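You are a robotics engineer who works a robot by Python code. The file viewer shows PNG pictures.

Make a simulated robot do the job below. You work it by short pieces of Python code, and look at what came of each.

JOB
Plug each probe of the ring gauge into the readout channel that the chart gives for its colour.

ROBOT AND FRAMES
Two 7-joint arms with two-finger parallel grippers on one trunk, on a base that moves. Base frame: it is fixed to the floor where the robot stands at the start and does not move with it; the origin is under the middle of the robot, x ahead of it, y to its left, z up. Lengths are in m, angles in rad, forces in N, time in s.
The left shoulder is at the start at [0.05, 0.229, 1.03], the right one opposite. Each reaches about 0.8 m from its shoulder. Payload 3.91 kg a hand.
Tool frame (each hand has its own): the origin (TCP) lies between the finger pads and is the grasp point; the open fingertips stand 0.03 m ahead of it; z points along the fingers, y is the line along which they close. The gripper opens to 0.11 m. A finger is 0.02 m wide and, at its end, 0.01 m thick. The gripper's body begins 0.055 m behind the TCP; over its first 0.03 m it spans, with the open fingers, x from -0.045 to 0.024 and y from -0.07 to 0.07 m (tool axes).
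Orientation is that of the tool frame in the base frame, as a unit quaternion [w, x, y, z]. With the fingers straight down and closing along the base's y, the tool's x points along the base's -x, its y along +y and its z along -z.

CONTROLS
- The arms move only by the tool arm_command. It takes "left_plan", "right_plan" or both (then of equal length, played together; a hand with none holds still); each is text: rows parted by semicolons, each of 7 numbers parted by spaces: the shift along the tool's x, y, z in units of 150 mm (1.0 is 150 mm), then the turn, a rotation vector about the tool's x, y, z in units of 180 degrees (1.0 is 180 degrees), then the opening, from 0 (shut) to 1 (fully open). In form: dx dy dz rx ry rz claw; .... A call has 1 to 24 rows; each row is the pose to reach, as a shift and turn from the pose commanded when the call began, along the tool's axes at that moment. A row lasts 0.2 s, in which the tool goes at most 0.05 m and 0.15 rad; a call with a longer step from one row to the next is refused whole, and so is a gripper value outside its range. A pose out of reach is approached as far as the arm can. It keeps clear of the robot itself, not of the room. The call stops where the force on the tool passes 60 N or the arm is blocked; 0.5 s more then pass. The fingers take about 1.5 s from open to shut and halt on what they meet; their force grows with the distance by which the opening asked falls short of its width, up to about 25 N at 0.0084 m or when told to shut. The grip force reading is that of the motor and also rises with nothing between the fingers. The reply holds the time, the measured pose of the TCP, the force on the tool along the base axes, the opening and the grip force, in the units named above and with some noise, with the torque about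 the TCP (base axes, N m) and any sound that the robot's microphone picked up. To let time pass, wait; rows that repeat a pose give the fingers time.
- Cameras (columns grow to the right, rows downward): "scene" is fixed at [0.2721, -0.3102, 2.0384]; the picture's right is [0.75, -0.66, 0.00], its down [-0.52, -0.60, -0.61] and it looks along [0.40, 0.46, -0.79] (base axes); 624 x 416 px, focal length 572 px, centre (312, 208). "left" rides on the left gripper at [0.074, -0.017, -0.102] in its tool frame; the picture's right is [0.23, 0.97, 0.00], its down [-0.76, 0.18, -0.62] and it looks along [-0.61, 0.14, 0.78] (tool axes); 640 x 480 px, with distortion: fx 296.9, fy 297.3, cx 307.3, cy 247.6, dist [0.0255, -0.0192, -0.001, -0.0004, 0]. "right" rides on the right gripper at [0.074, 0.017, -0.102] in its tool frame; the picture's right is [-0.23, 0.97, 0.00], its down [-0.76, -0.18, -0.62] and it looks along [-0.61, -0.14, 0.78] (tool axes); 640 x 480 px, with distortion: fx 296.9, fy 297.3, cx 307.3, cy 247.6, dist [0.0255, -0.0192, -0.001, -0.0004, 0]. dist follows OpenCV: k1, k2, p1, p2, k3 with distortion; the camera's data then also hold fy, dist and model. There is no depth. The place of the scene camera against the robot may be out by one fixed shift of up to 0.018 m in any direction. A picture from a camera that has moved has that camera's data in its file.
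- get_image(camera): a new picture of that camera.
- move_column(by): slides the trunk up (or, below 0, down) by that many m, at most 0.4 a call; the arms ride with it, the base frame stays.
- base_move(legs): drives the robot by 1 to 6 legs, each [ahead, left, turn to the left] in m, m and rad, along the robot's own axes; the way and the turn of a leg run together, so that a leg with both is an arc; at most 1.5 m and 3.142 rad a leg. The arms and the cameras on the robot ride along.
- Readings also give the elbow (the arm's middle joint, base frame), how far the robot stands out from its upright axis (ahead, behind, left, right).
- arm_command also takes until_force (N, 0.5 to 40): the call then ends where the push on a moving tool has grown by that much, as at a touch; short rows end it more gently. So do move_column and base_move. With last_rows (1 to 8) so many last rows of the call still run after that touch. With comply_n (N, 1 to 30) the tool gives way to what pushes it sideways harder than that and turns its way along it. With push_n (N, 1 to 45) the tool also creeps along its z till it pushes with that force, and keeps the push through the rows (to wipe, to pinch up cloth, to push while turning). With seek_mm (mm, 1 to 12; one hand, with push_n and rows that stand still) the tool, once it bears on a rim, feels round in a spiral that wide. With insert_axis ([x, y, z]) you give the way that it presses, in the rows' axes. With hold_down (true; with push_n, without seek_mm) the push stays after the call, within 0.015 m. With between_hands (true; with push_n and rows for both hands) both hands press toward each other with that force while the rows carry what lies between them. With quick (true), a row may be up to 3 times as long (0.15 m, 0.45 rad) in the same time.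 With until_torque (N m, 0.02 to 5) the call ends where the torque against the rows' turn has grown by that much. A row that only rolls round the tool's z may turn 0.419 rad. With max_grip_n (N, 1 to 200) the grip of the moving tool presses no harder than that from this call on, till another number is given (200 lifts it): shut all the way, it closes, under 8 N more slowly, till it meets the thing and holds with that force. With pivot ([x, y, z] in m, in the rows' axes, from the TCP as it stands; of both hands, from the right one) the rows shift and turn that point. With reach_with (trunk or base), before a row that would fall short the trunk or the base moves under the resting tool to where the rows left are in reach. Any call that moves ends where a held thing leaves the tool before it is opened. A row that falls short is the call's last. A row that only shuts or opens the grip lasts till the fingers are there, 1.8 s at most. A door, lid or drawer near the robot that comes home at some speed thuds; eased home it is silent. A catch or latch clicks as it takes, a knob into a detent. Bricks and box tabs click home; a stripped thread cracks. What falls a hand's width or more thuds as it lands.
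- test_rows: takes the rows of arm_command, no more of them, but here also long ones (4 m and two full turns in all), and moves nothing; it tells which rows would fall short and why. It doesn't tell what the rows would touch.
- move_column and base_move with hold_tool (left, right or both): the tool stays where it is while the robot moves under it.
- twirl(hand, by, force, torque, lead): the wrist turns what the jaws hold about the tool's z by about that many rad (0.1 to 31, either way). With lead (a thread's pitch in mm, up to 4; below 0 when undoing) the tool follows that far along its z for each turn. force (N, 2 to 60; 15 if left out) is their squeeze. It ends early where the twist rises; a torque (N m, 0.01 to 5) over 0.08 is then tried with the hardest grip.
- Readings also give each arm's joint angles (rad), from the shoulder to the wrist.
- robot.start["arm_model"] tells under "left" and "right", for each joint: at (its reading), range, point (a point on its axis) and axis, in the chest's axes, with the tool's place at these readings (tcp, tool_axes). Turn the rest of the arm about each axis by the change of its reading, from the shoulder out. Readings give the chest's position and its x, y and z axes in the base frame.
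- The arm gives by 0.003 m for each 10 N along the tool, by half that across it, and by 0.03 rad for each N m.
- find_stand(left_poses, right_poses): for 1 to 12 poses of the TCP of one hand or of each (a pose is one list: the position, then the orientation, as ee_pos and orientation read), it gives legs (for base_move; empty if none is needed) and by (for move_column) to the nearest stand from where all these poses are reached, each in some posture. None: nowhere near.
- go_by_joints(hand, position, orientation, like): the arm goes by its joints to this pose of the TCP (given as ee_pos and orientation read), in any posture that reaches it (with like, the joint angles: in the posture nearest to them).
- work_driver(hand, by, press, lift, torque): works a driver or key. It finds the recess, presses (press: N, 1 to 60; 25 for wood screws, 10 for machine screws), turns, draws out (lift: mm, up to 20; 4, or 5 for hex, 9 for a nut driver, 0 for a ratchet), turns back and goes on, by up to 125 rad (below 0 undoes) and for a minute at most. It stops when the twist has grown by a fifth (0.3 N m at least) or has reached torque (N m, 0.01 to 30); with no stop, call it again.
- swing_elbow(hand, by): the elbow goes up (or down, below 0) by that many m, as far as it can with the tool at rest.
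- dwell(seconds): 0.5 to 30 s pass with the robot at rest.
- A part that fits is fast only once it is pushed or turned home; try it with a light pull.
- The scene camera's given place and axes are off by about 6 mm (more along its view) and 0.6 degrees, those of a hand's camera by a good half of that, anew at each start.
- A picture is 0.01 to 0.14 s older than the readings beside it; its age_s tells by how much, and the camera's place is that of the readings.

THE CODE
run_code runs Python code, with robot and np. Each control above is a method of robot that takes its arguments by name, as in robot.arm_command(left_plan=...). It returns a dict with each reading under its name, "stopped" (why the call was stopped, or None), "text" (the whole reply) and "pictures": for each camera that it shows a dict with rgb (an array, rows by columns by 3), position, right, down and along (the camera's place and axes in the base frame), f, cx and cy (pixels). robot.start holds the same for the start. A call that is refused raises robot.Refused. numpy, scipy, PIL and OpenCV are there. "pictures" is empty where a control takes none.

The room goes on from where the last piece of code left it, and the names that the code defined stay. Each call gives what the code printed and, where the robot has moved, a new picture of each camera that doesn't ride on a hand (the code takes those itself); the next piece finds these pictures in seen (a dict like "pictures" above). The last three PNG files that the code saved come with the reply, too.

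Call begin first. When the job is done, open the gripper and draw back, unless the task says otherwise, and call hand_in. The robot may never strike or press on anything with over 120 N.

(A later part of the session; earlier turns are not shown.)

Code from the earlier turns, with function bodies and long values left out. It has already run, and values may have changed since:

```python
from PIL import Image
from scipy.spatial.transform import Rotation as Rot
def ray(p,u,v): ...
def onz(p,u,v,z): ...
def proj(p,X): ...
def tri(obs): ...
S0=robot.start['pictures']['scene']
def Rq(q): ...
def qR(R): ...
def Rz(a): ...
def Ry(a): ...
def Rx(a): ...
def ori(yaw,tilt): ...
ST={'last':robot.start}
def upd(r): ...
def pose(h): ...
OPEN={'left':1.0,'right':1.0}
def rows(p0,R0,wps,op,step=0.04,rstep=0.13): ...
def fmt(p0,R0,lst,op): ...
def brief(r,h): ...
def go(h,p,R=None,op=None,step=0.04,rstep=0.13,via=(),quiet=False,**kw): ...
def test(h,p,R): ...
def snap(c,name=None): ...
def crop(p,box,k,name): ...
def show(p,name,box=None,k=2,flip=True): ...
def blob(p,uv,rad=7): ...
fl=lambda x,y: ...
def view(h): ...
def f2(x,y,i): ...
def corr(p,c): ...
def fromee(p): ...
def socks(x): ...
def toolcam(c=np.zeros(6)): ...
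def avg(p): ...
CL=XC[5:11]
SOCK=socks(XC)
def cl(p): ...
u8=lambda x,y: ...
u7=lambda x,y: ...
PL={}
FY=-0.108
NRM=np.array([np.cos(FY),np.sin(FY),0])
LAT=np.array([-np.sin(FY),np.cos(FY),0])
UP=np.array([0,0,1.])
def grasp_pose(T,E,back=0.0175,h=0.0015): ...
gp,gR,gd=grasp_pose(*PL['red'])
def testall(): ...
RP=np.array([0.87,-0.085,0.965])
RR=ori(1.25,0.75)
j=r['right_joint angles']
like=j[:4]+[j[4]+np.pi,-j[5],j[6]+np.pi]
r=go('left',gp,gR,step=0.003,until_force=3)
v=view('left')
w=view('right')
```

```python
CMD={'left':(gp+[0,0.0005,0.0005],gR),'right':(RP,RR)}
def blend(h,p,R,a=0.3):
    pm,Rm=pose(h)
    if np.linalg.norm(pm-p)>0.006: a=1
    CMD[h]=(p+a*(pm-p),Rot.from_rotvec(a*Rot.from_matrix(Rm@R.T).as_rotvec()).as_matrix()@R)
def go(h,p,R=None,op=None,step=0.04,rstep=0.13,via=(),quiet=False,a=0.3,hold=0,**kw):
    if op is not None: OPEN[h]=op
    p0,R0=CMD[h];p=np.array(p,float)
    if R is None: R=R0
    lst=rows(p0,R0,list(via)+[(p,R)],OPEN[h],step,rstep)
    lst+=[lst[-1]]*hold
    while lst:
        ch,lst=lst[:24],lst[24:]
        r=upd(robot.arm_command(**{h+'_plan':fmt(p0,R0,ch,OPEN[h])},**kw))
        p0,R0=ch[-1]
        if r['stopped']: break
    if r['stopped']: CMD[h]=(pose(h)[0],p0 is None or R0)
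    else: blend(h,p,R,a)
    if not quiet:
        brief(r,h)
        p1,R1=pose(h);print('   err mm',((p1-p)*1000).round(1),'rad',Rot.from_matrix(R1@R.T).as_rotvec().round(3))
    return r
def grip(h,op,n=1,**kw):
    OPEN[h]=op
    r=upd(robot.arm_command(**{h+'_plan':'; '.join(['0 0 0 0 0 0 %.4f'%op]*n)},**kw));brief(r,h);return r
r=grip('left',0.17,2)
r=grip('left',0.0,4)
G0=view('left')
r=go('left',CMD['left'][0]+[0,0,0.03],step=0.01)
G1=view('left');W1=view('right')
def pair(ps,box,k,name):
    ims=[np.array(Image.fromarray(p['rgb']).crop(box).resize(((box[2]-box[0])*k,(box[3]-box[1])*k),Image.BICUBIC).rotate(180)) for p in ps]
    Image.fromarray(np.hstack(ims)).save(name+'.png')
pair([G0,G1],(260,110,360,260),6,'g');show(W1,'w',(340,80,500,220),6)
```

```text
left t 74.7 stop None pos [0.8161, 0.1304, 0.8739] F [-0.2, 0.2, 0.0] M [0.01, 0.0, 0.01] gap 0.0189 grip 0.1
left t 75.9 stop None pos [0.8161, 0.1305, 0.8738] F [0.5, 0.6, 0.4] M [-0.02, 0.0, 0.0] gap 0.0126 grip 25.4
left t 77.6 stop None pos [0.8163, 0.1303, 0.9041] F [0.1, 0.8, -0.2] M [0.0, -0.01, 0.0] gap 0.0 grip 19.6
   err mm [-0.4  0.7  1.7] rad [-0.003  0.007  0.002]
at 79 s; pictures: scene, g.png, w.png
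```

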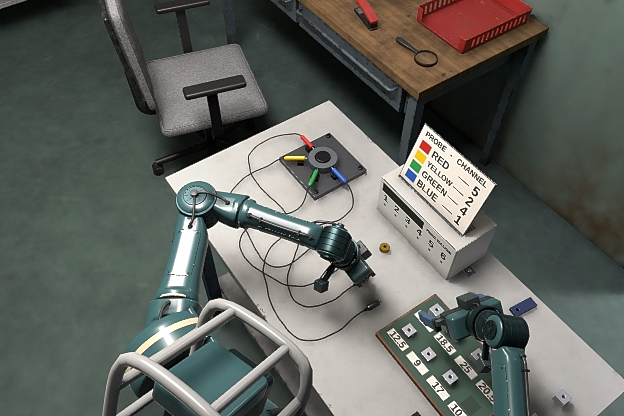

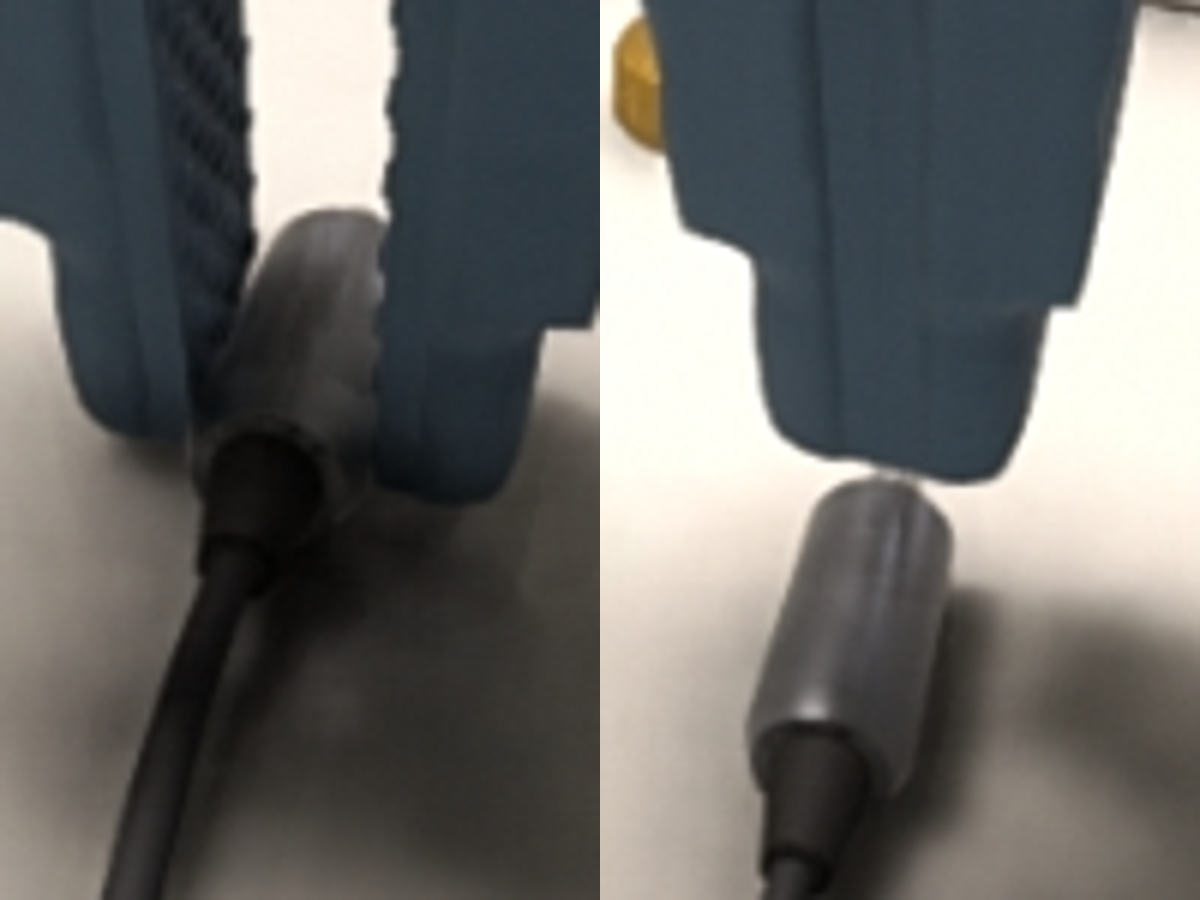

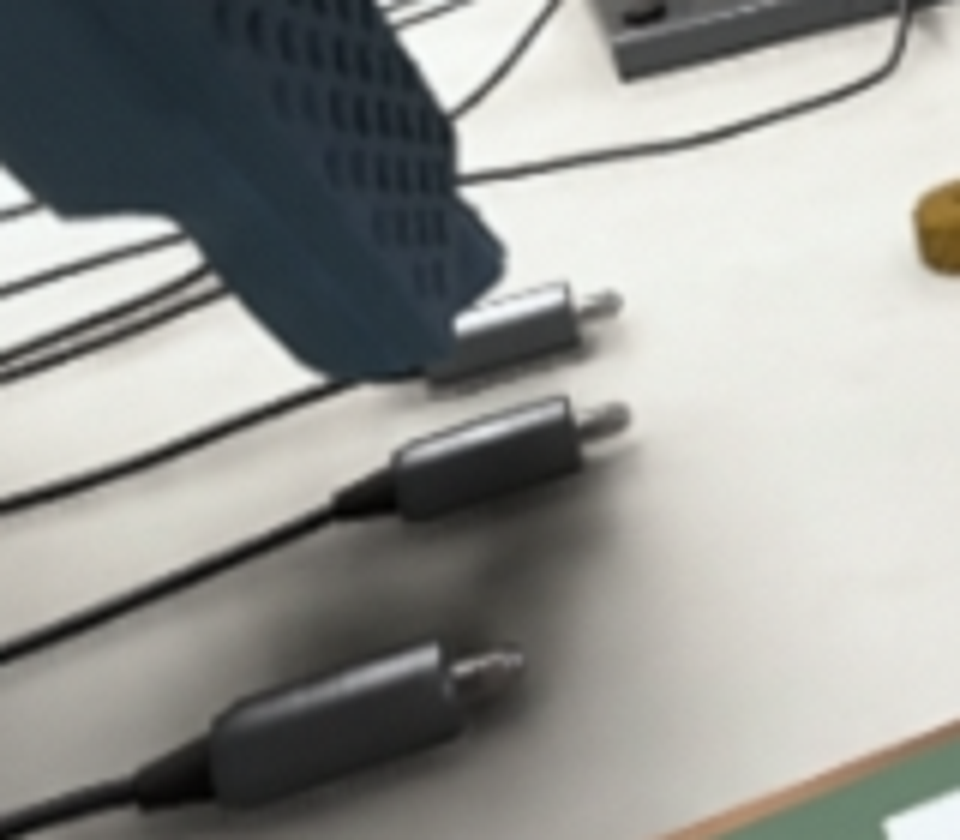

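```python
r=grip('left',0.33,1)
v=view('left');show(v,'v',(200,60,440,260),4)
# box top and chart foot, from the right camera's view and the scene view
print('box corner',tri([(W1,639-805/2,479-392/2),(S0,200+1027/4,100+605/4)]),'chart foot',tri([(W1,639-848/2,479-368/2),(S0,200+1052/4,100+542/4)]))
c=cl(G1)
print('plug now',onz(c,360-(880-600)/6*1-.5+0,260-500/6-.5,0.8455),onz(c,360-(795-600)/6-.5,260-868/6-.5,0.8455))
```

```text
left t 79.6 stop None pos [0.8164, 0.1306, 0.904] F [0.1, -0.6, 0.0] M [0.01, 0.01, 0.01] gap 0.0359 grip 0.0
box corner (array([0.9803, 0.0018, 0.9671]), [0.0037, 0.0037]) chart foot (array([1.021 , 0.0177, 0.9725]), [0.0046, 0.0046])
plug now [0.8498 0.1285 0.8455] [0.8063 0.1322 0.8455]
at 80 s; pictures: scene, v.png
```

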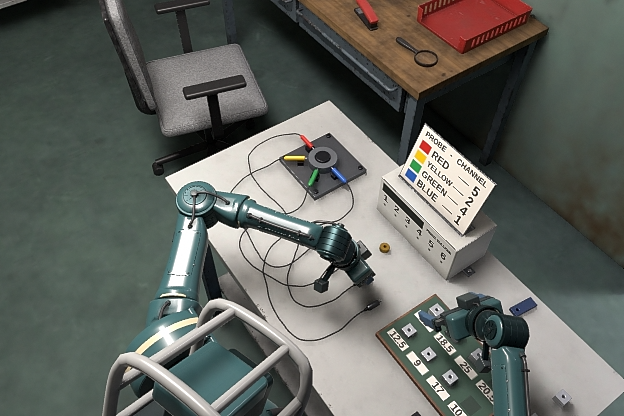

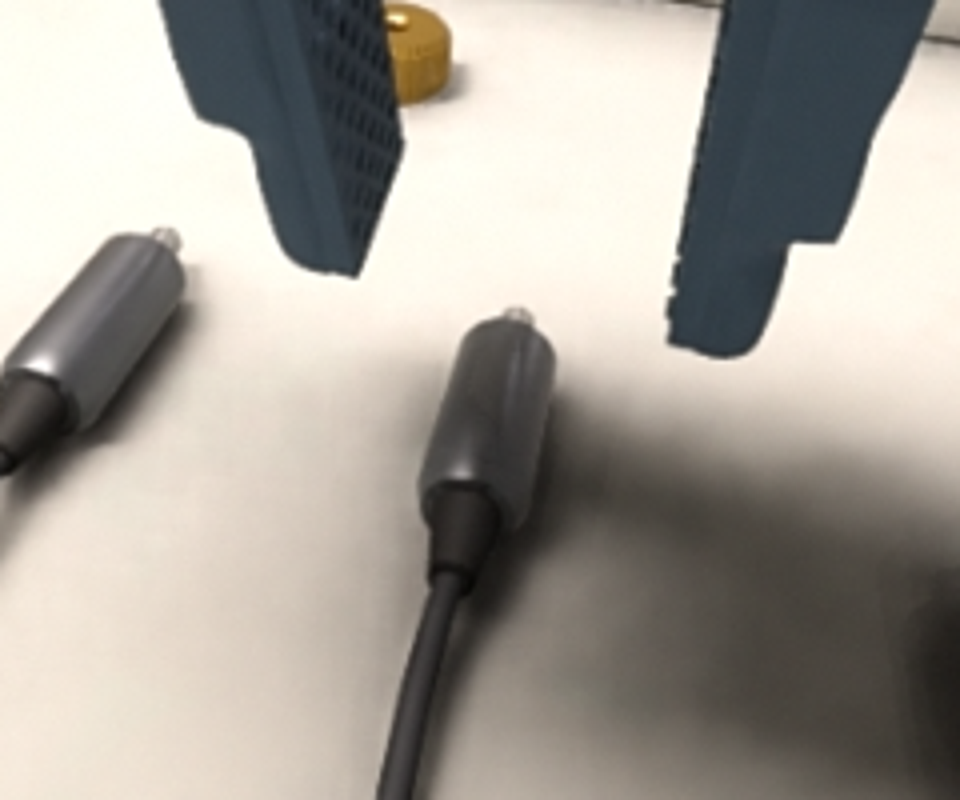

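```python
TILT=0.33
c=cl(v);fz=lambda x,y:(440-x/4-.5,260-y/4-.5)
T=onz(c,*fz(517,324),0.8455);E=onz(c,*fz(451,578),0.8455);print(T,E,np.linalg.norm(T-E))
PL['red']=(T,E)
gp,gR,gd=grasp_pose(T,E,back=0.017,h=0.0);print(gp,np.arctan2(gd[1],gd[0]))
r=go('left',gp+[0,0,0.02],gR,op=0.28)
r=go('left',gp+[0,0,0.006],gR)
v=view('left');c=cl(v)
r=go('left',gp+[0,0,-0.008],gR,step=0.001,until_force=3)
v2=view('left');w=view('right')
print(v['tp'],v2['tp'],v2['position']-v['position'])
pair([v,v2],(250,110,380,260),5,'g');show(w,'w',(340,80,500,220),6)
```

```text
[0.852  0.1271 0.8455] [0.8063 0.1321 0.8455] 0.045964185029043335
[0.8228 0.1303 0.8706] -0.10908237448785757
left t 80.9 stop None pos [0.8206, 0.1314, 0.8922] F [-0.5, -0.7, 0.0] M [0.0, 0.01, -0.01] gap 0.0309 grip 0.0
   err mm [-2.2  1.1  1.6] rad [ 0.002  0.004 -0.   ]
left t 81.6 stop None pos [0.8225, 0.1297, 0.8784] F [0.3, 0.8, 0.0] M [0.0, 0.0, -0.01] gap 0.0309 grip 0.1
   err mm [-0.3 -0.6  1.8] rad [ 0.002  0.004 -0.   ]
left t 84.4 stop stopped in row 9 (left hand): the force on the tool changed by as much as was asked; the commanded pose now lies on the row's line, as far along as the tool got pos [0.8232, 0.1307, 0.8718] F [-0.2, 1.1, 0.8] M [0.01, -0.02, 0.02] gap 0.0309 grip 0.0
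   err mm [0.4 0.4 9.2] rad [ 0.002  0.006 -0.   ]
[0.8224 0.1299 0.8785] [0.8231 0.1306 0.8718] [ 0.001   0.0002 -0.0053]
at 85 s; pictures: scene, g.png, w.png
```

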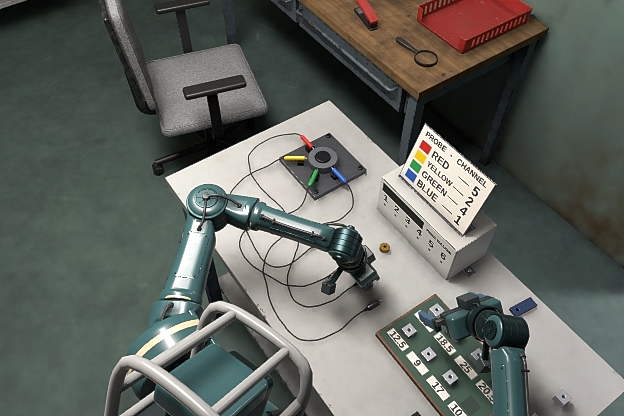

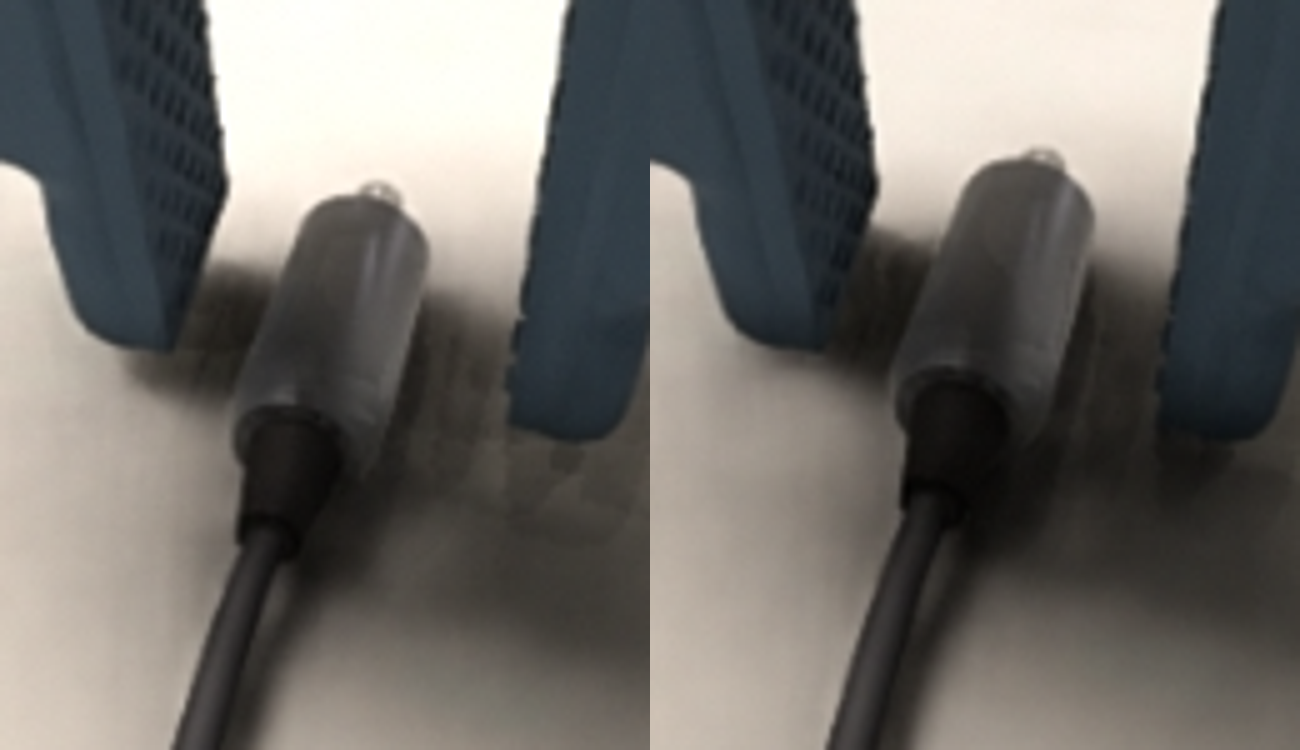

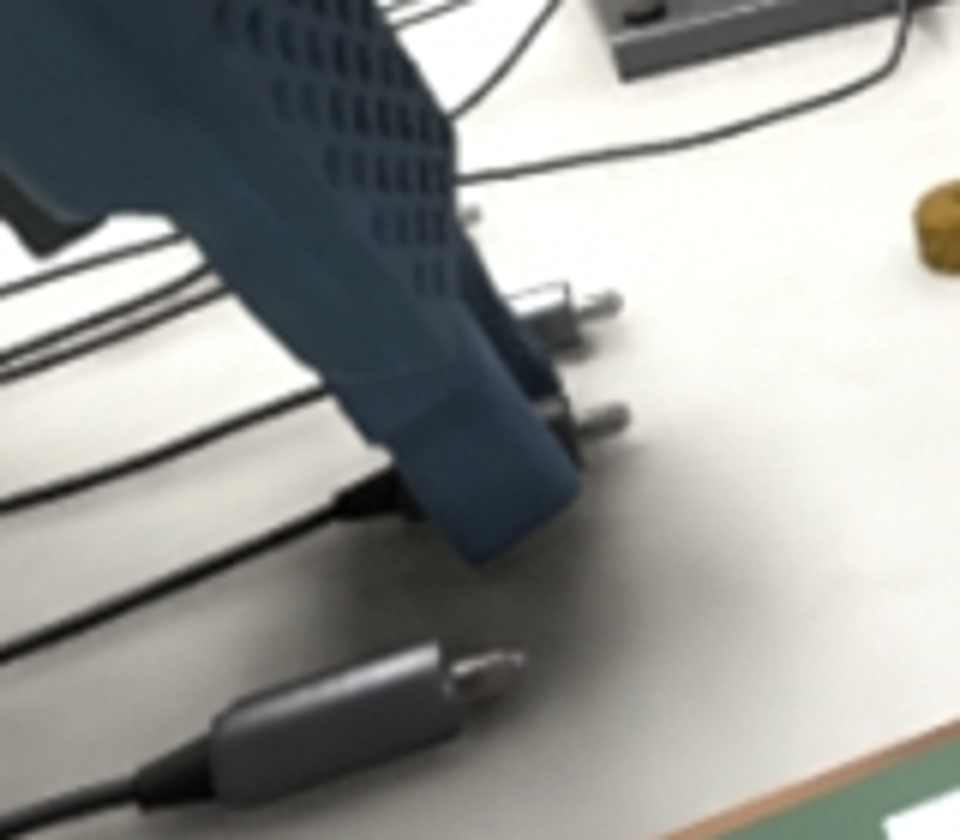

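```python
r=go('left',CMD['left'][0]+[0,0,0.0002],a=0,op=0.28)
r=grip('left',0.17,2)
r=grip('left',0.0,4)
G0=view('left')
r=go('left',CMD['left'][0]+[0,0,0.008],step=0.002,a=0.2)
G1=view('left');W1=view('right');brief(ST['last'],'left')
pair([G0,G1],(260,110,360,260),6,'g');show(W1,'w',(340,80,500,220),6)
```

```text
left t 85.7 stop None pos [0.8231, 0.1305, 0.8718] F [0.4, 0.8, -0.2] M [-0.03, -0.02, -0.03] gap 0.0309 grip 0.1
   err mm [-0.1 -0.2 -0.2] rad [ 0.     0.002 -0.   ]
left t 86.5 stop None pos [0.8226, 0.1302, 0.8717] F [0.3, -0.1, 0.3] M [0.0, 0.02, 0.0] gap 0.019 grip 0.1
left t 87.7 stop None pos [0.8226, 0.1303, 0.8718] F [0.2, -0.6, -1.1] M [-0.01, -0.01, 0.01] gap 0.0134 grip 24.9
left t 89.5 stop None pos [0.8239, 0.1295, 0.8803] F [-0.1, 0.6, -1.1] M [0.01, -0.06, -0.04] gap 0.0134 grip 24.9
   err mm [ 0.7 -1.2  0.3] rad [ 0.002  0.002 -0.002]
left t 90.5 stop None pos [0.8239, 0.1295, 0.8802] F [0.2, 0.5, -0.7] M [-0.02, -0.02, 0.0] gap 0.0134 grip 25.3
at 91 s; pictures: scene, g.png, w.png
```

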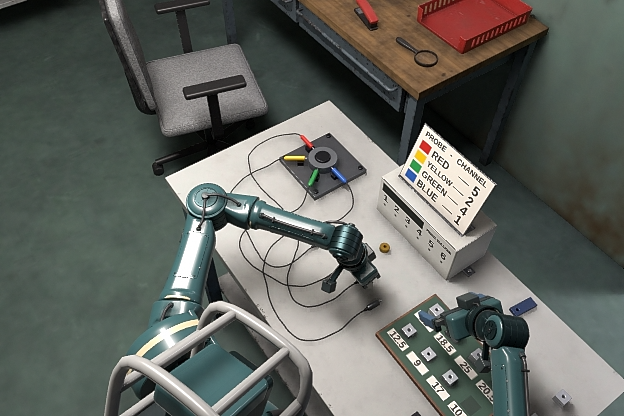

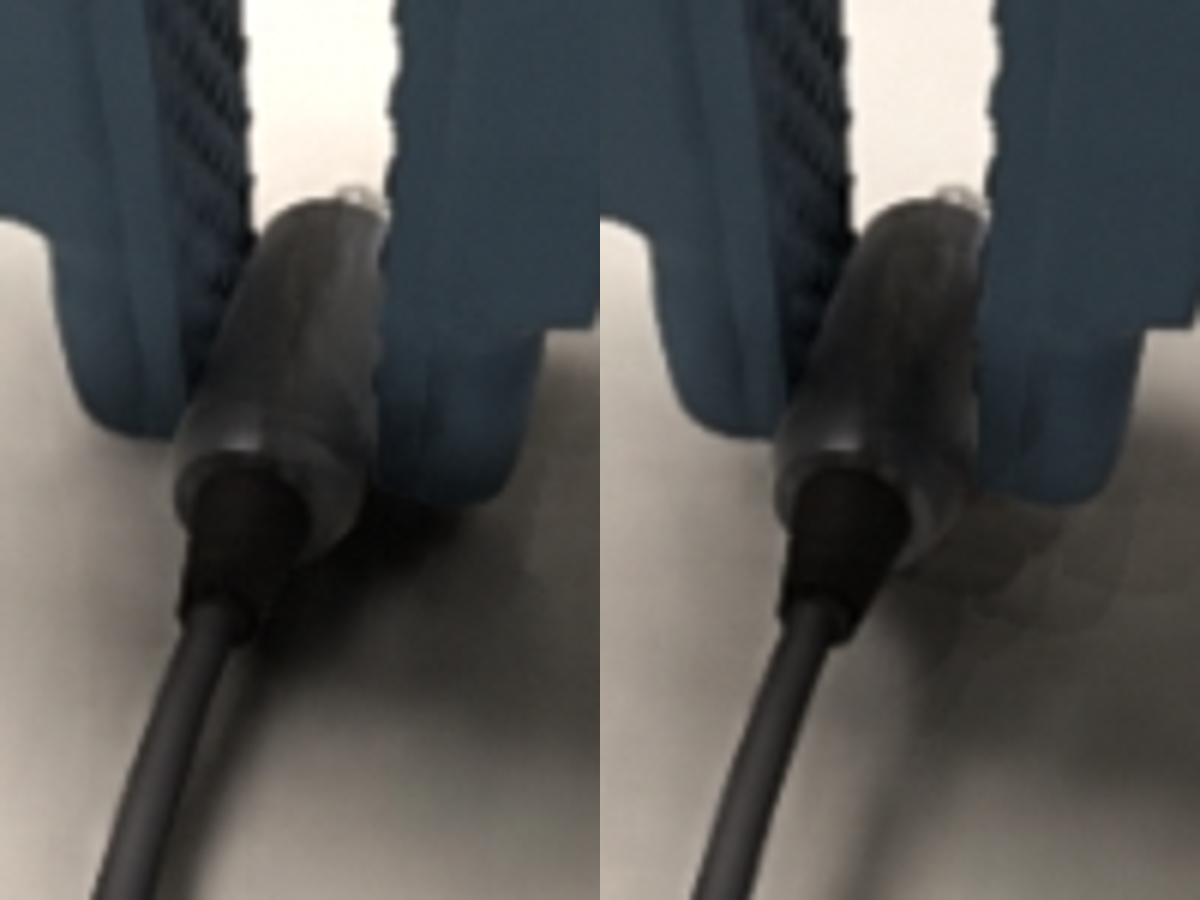

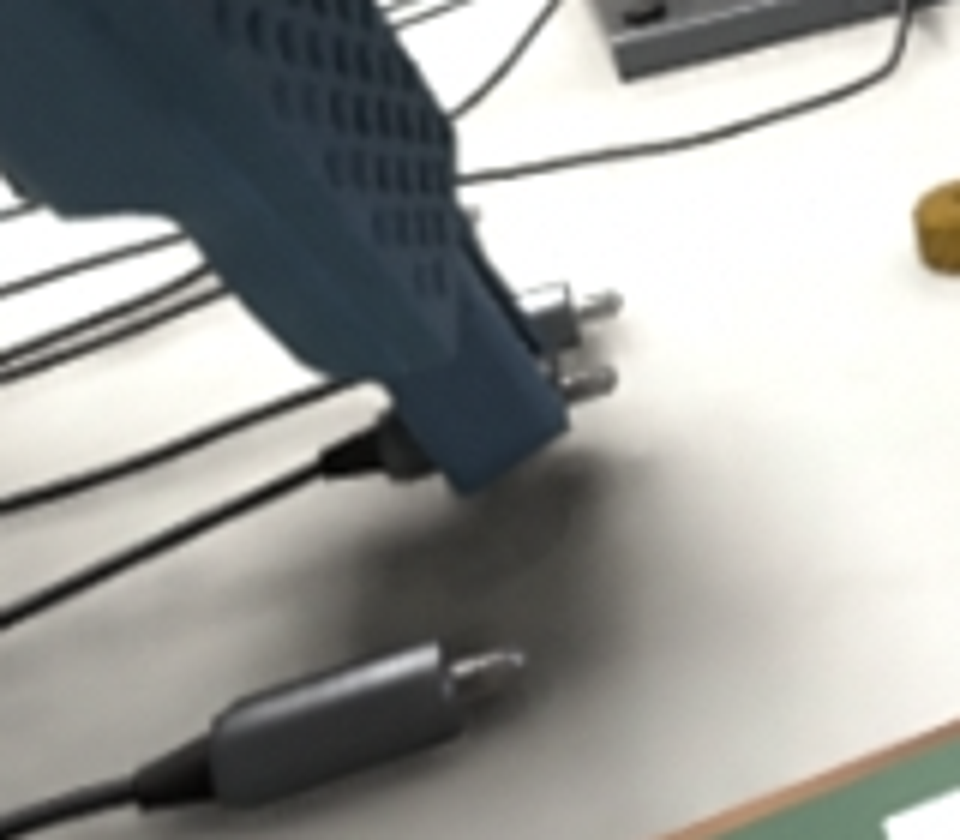

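```python
TC=toolcam(CL)
Rt=ori(0,TILT);AX=Rt.T@[1,0,0];UPT=Rt.T@[0,0,1]
def intool(uv,h=0.0066):
    o,d=ray(TC,*uv);c=np.array([0.01,0,0.03])+UPT*h
    return o+d*((c-o)@UPT)/(d@UPT)
fg=lambda x,y:(360-x/6-.5,260-y/6-.5)
tip=intool(fg(352,212));tail=intool(fg(218,618));print(tip,tail,np.linalg.norm(tip-tail),(tip-[0.01,0,0.03])@AX)
tip[1]=0;TIP=tip.copy()
RI=ori(FY,TILT)
def at(k,back,dl=0,du=0,R=None):
    R=RI if R is None else R
    return SOCK[k-1]-NRM*back+LAT*dl+UP*du-R@TIP
r=go('left',CMD['left'][0]+[0,0,0.045],RI,step=0.01)
r=go('left',at(5,0.06),RI,step=0.012)
r=go('left',at(5,0.02),RI,step=0.008,until_force=4)
G2=view('left');W2=view('right')
pair([G1,G2],(240,110,380,290),4,'g');show(W2,'w',(220,150,380,290),6)
print(proj(cl(G2),SOCK[4]),proj(cl(G2),SOCK[3]))
```

```text
[-0.0162  0.0001  0.032 ] [0.027  0.0001 0.0172] 0.04576200390547038 0.02548446801946508
left t 91.9 stop None pos [0.8227, 0.132, 0.9257] F [-1.3, -0.6, -0.6] M [0.0, 0.03, -0.03] gap 0.0134 grip 25.4
   err mm [-0.6  1.5  0.6] rad [ 0.002 -0.    -0.001]
left t 94.1 stop None pos [0.9041, 0.0788, 0.9122] F [-0.7, 0.3, 0.1] M [0.03, -0.02, 0.02] gap 0.0134 grip 24.5
   err mm [-0.3  0.1 -0.8] rad [-0.001 -0.002  0.004]
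left t 96.1 stop None pos [0.9444, 0.0755, 0.9139] F [-0.7, -0.2, 0.2] M [0.0, -0.01, 0.02] gap 0.0134 grip 25.5
   err mm [0.2 1.1 0.9] rad [-0.003  0.     0.004]
[293.7937 243.2966] [362.1879 255.9088]
at 97 s; pictures: scene, g.png, w.png
```

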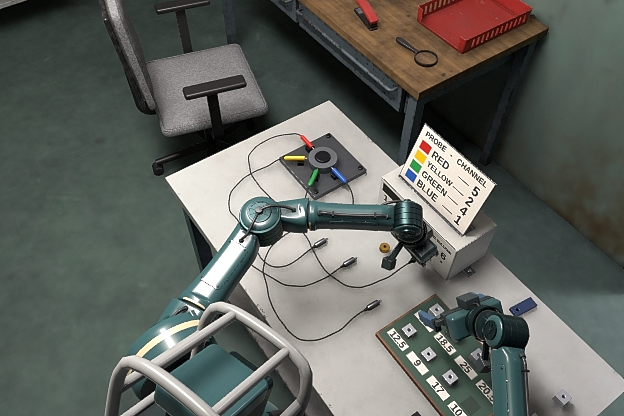

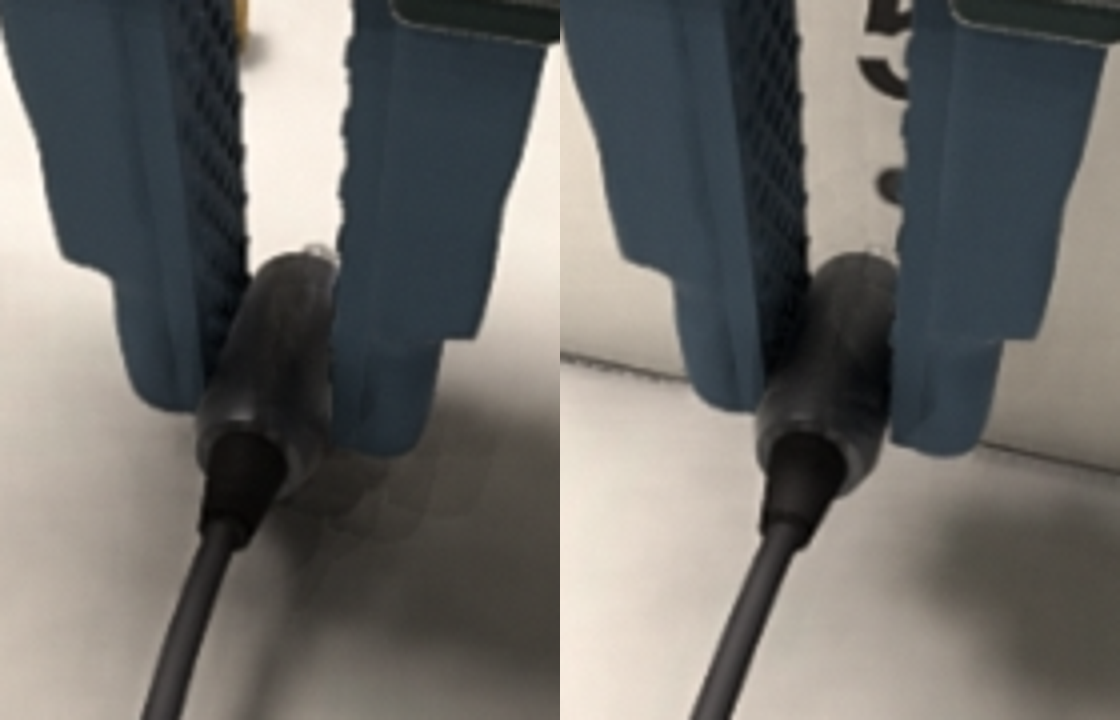

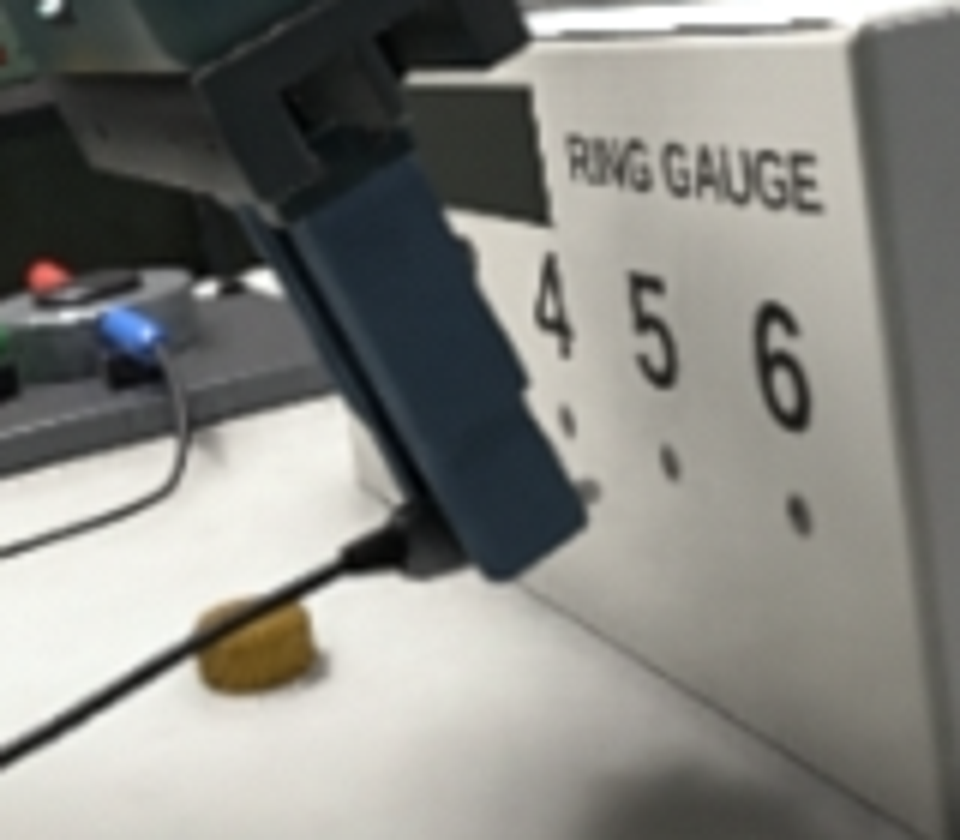

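```python
def offs(G,uv,k):
    # socket in the tool frame, on the face plane; offsets from the plug's axis (lateral, up) and distance
    c=cl(G);o,d=ray(c,*uv);X=o+d*((SOCK[k-1]-o)@NRM)/(d@NRM)
    rng=np.linalg.norm(X-o);o2,d2=ray(TC,*uv);Xt=o2+d2*rng-TIP
    return np.array([Xt@AX,Xt[1],Xt@UPT]),X-SOCK[k-1]
print(offs(G2,(295.0,243.0),5))
# calibrate the right camera on the sockets it sees
W=W1
print([proj(W,s).round(1) for s in SOCK])
r=go('left',at(5,0.009),RI,step=0.004,until_force=3,a=0.2)
G3=view('left');W3=view('right')
pair([G2,G3],(270,200,330,270),10,'g');show(W3,'w',(240,180,320,240),12)
print(proj(cl(G3),SOCK[4]))
```

```text
(array([ 0.0198,  0.0005, -0.0009]), array([ 0.0001,  0.0007, -0.0004]))
[array([317.7, 231.9]), array([308.2, 227.9]), array([296.9, 223.2]), array([283.2, 217.5]), array([266.3, 210.4]), array([244.9, 201.5])]
left t 98.1 stop None pos [0.9541, 0.0734, 0.9133] F [-0.4, 0.0, 0.0] M [0.03, -0.01, 0.0] gap 0.0134 grip 25.1
   err mm [-1.   0.2  0.3] rad [-0.004  0.    -0.   ]
[298.4844 234.9558]
at 99 s; pictures: scene, g.png, w.png
```

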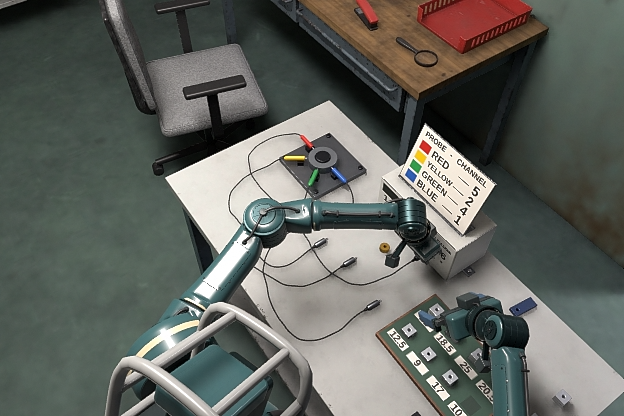

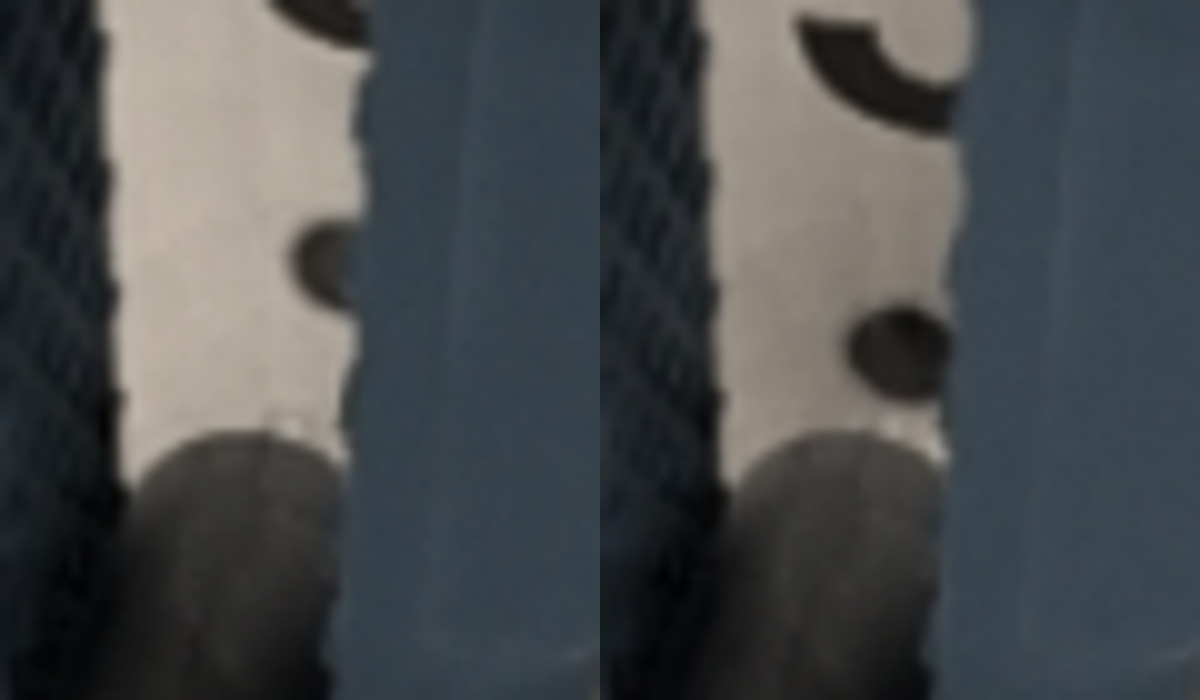

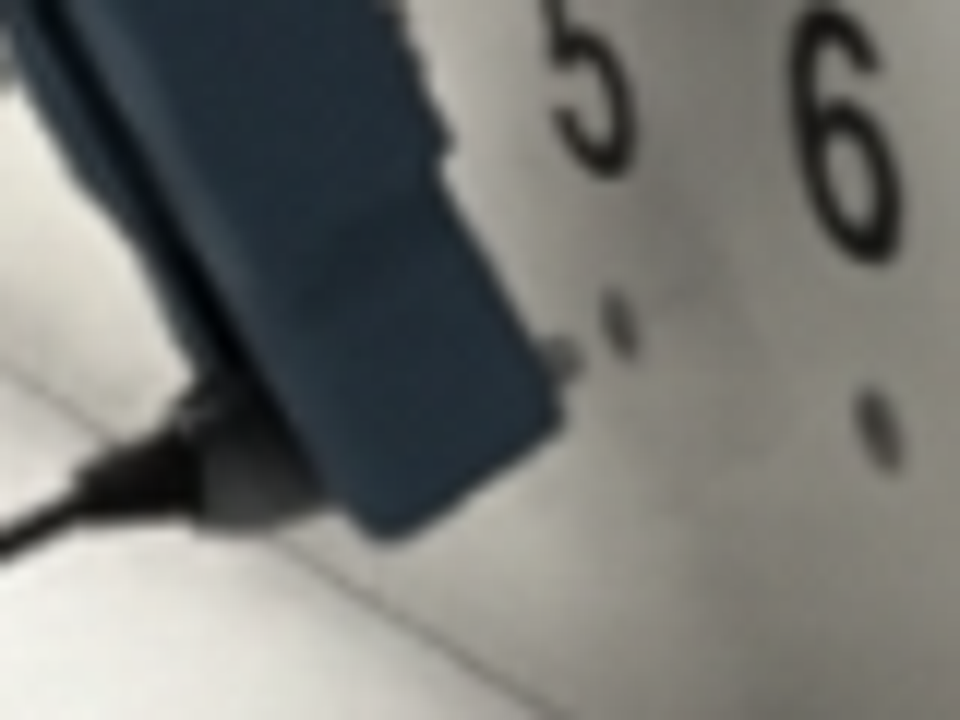

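```python
print(offs(G3,(299.2,234.0),5))
fw=lambda x,y:(320-x/12-.5,240-y/12-.5)
tipuv=proj(TC,TIP);print(tipuv)
def rel(G,W,tipL,sockL,tipR,sockR):
    T,e1=tri([(cl(G),*tipL),(W,*tipR)]);S,e2=tri([(cl(G),*sockL),(W,*sockR)])
    d=S-T;print('tip',T,e1,'sock',S,e2,'along,lat,up mm',(1000*np.array([d@NRM,d@LAT,d[2]])).round(2));return d
d=rel(G3,W3,tipuv,(299.2,234.0),fw(553,360),fw(620,325))
E,e=tri([(cl(G3),*proj(TC,tail)),(W3,*fw(85,495))]);T,e=tri([(cl(G3),*tipuv),(W3,*fw(553,360))]);d=T-E;print(d,np.linalg.norm(d),np.arctan2(d[1],d[0]),d[2]/np.linalg.norm(d))
```

```text
(array([ 0.0098,  0.0011, -0.0006]), array([ 0.    ,  0.0003, -0.0007]))
[300.6522 224.1321]
tip [0.9798 0.0698 0.8889] [0.0008, 0.0008] sock [0.9874 0.0697 0.89  ] [0.0009, 0.0009] along,lat,up mm [7.65 0.76 1.11]
[ 0.0462 -0.0051 -0.0002] 0.04644262543764667 -0.11031536485624423 -0.0034129273320894888
at 99 s; pictures: none, as the robot has not moved
```

```python
p0=CMD['left'][0]+LAT*0.0008+UP*0.0009+NRM*0.002;P_PRE=p0.copy()
r=go('left',p0,a=0)
def rep(ref):
    r=ST['last'];d=pose('left')[0]-ref;F=np.array(r['left_contact_force'])
    print('  along,lat,up mm',(1000*np.array([d@NRM,d@LAT,d[2]])).round(1),'F',np.array([F@NRM,F@LAT,F[2]]).round(1),'gap',r['left_finger_gap'],[l for l in r['text'].split('\n') if 'sound' in l or 'hear' in l or 'click' in l])
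r=go('left',p0+NRM*0.016,step=0.0008,until_force=5,a=0);rep(p0);print(r['text'])
G4=view('left');W4=view('right');rep(p0)
pair([G3,G4],(270,150,350,270),7,'g');show(W4,'w',(240,180,320,240),12)
```

```text
left t 99.7 stop None pos [0.9575, 0.0739, 0.9139] F [0.2, -0.2, -0.9] M [0.04, 0.02, 0.02] gap 0.0134 grip 24.6
   err mm [ 0.5  0.  -0.1] rad [-0.001  0.    -0.002]
left t 102.2 stop stopped in row 10 (left hand): the force on the tool changed by as much as was asked; the commanded pose now lies on the row's line, as far along as the tool got pos [0.9622, 0.0737, 0.9141] F [-1.3, 0.4, -0.1] M [0.0, 0.04, 0.01] gap 0.0134 grip 25.2
   err mm [-10.7   1.6   0.1] rad [-0.001  0.     0.   ]
  along,lat,up mm [5.2 0.4 0.1] F [-1.3  0.3 -0.1] gap 0.0134 []
clock: 102.2
left_ee_pos: [0.9622, 0.0737, 0.9141]
left_orientation: [0.164, 0.053, 0.985, -0.01]
left_contact_force: [-1.3, 0.4, -0.1]
left_moment: [0.0, 0.04, 0.01]
left_finger_gap: 0.0134
left_grip_force: 25.2
left_joint angles: [1.738, 0.424, -1.676, 1.054, 1.529, -1.344, 0.63]
left_elbow: [0.6626, 0.2603, 1.0764]
right_ee_pos: [0.8663, -0.0867, 0.9652]
right_orientation: [0.296, -0.543, 0.757, 0.212]
right_contact_force: [1.1, 1.1, 0.3]
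right_moment: [0.0, 0.01, -0.02]
right_finger_gap: 0.1098
right_grip_force: 0.0
right_joint angles: [1.532, 0.38, -1.26, 1.283, 1.784, -1.173, -0.485]
right_elbow: [0.6055, -0.3998, 1.0258]
left joints allow a turn about the tool's z of: [3.491, -2.269]
trunk travel left (down, up): [-0.251, 0.252]
robot x, y, heading: [0.295, -0.0442, -0.096]
stands out: [0.677, 0.295, 0.404, 0.398]
chest position: [0.2951, -0.0409, 1.0308]
chest axes: [[0.9952, -0.0979, 0.0001], [0.0979, 0.9952, 0.0], [-0.0001, 0.0001, 1.0]]
stopped in row 10 (left hand): the force on the tool changed by as much as was asked; the commanded pose now lies on the row's line, as far along as the tool got
  along,lat,up mm [5.2 0.4 0.1] F [-3.1  1.3  0.1] gap 0.0134 []
at 103 s; pictures: scene, g.png, w.png
```

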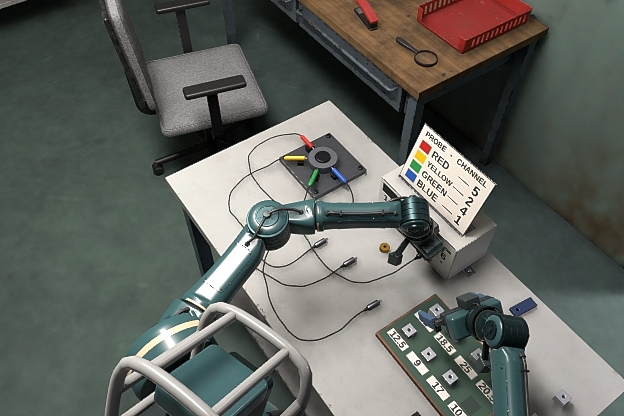

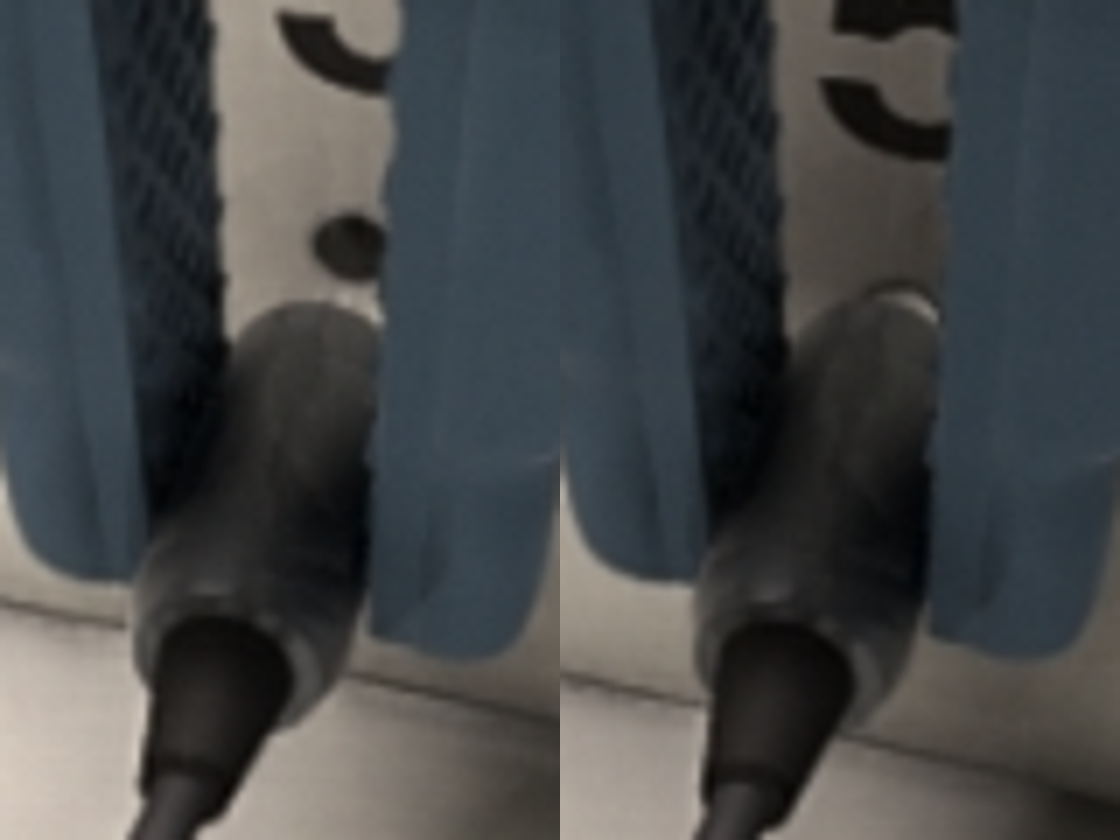

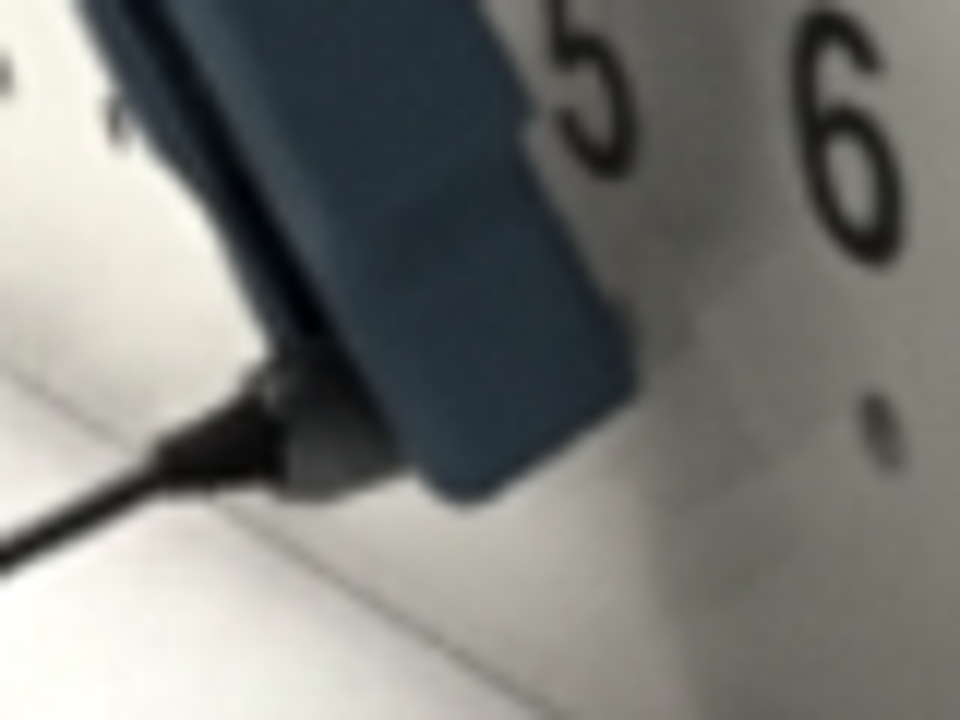

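```python
def step(al,la=0,up=0,**kw):
    r=go('left',CMD['left'][0]+(NRM*al+LAT*la+UP*up)/1000,a=0,quiet=True,step=0.001,hold=3,**kw)
    if r['stopped']: print(r['stopped'])
    rep(P_PRE);F=np.array(r['left_contact_force']);return np.array([F@NRM,F@LAT,F[2]])
for i in range(4):
    F=step(1.0)
    if F[0]<-11: break
G5=view('left');W5=view('right')
pair([G4,G5],(270,150,350,270),7,'g');show(W5,'w',(240,180,320,240),12)
```

```text
along,lat,up mm [6.1 0.1 0.7] F [-5.4  1.3 -0.8] gap 0.0134 []
  along,lat,up mm [6.1 0.1 0.7] F [-5.   1.4 -0.2] gap 0.0134 []
  along,lat,up mm [6.5 0.  0.7] F [-5.2  1.4  0.8] gap 0.0134 []
  along,lat,up mm [ 6.5 -0.9  0.4] F [-8.   2.3  0.3] gap 0.0134 []
at 108 s; pictures: scene, g.png, w.png
```

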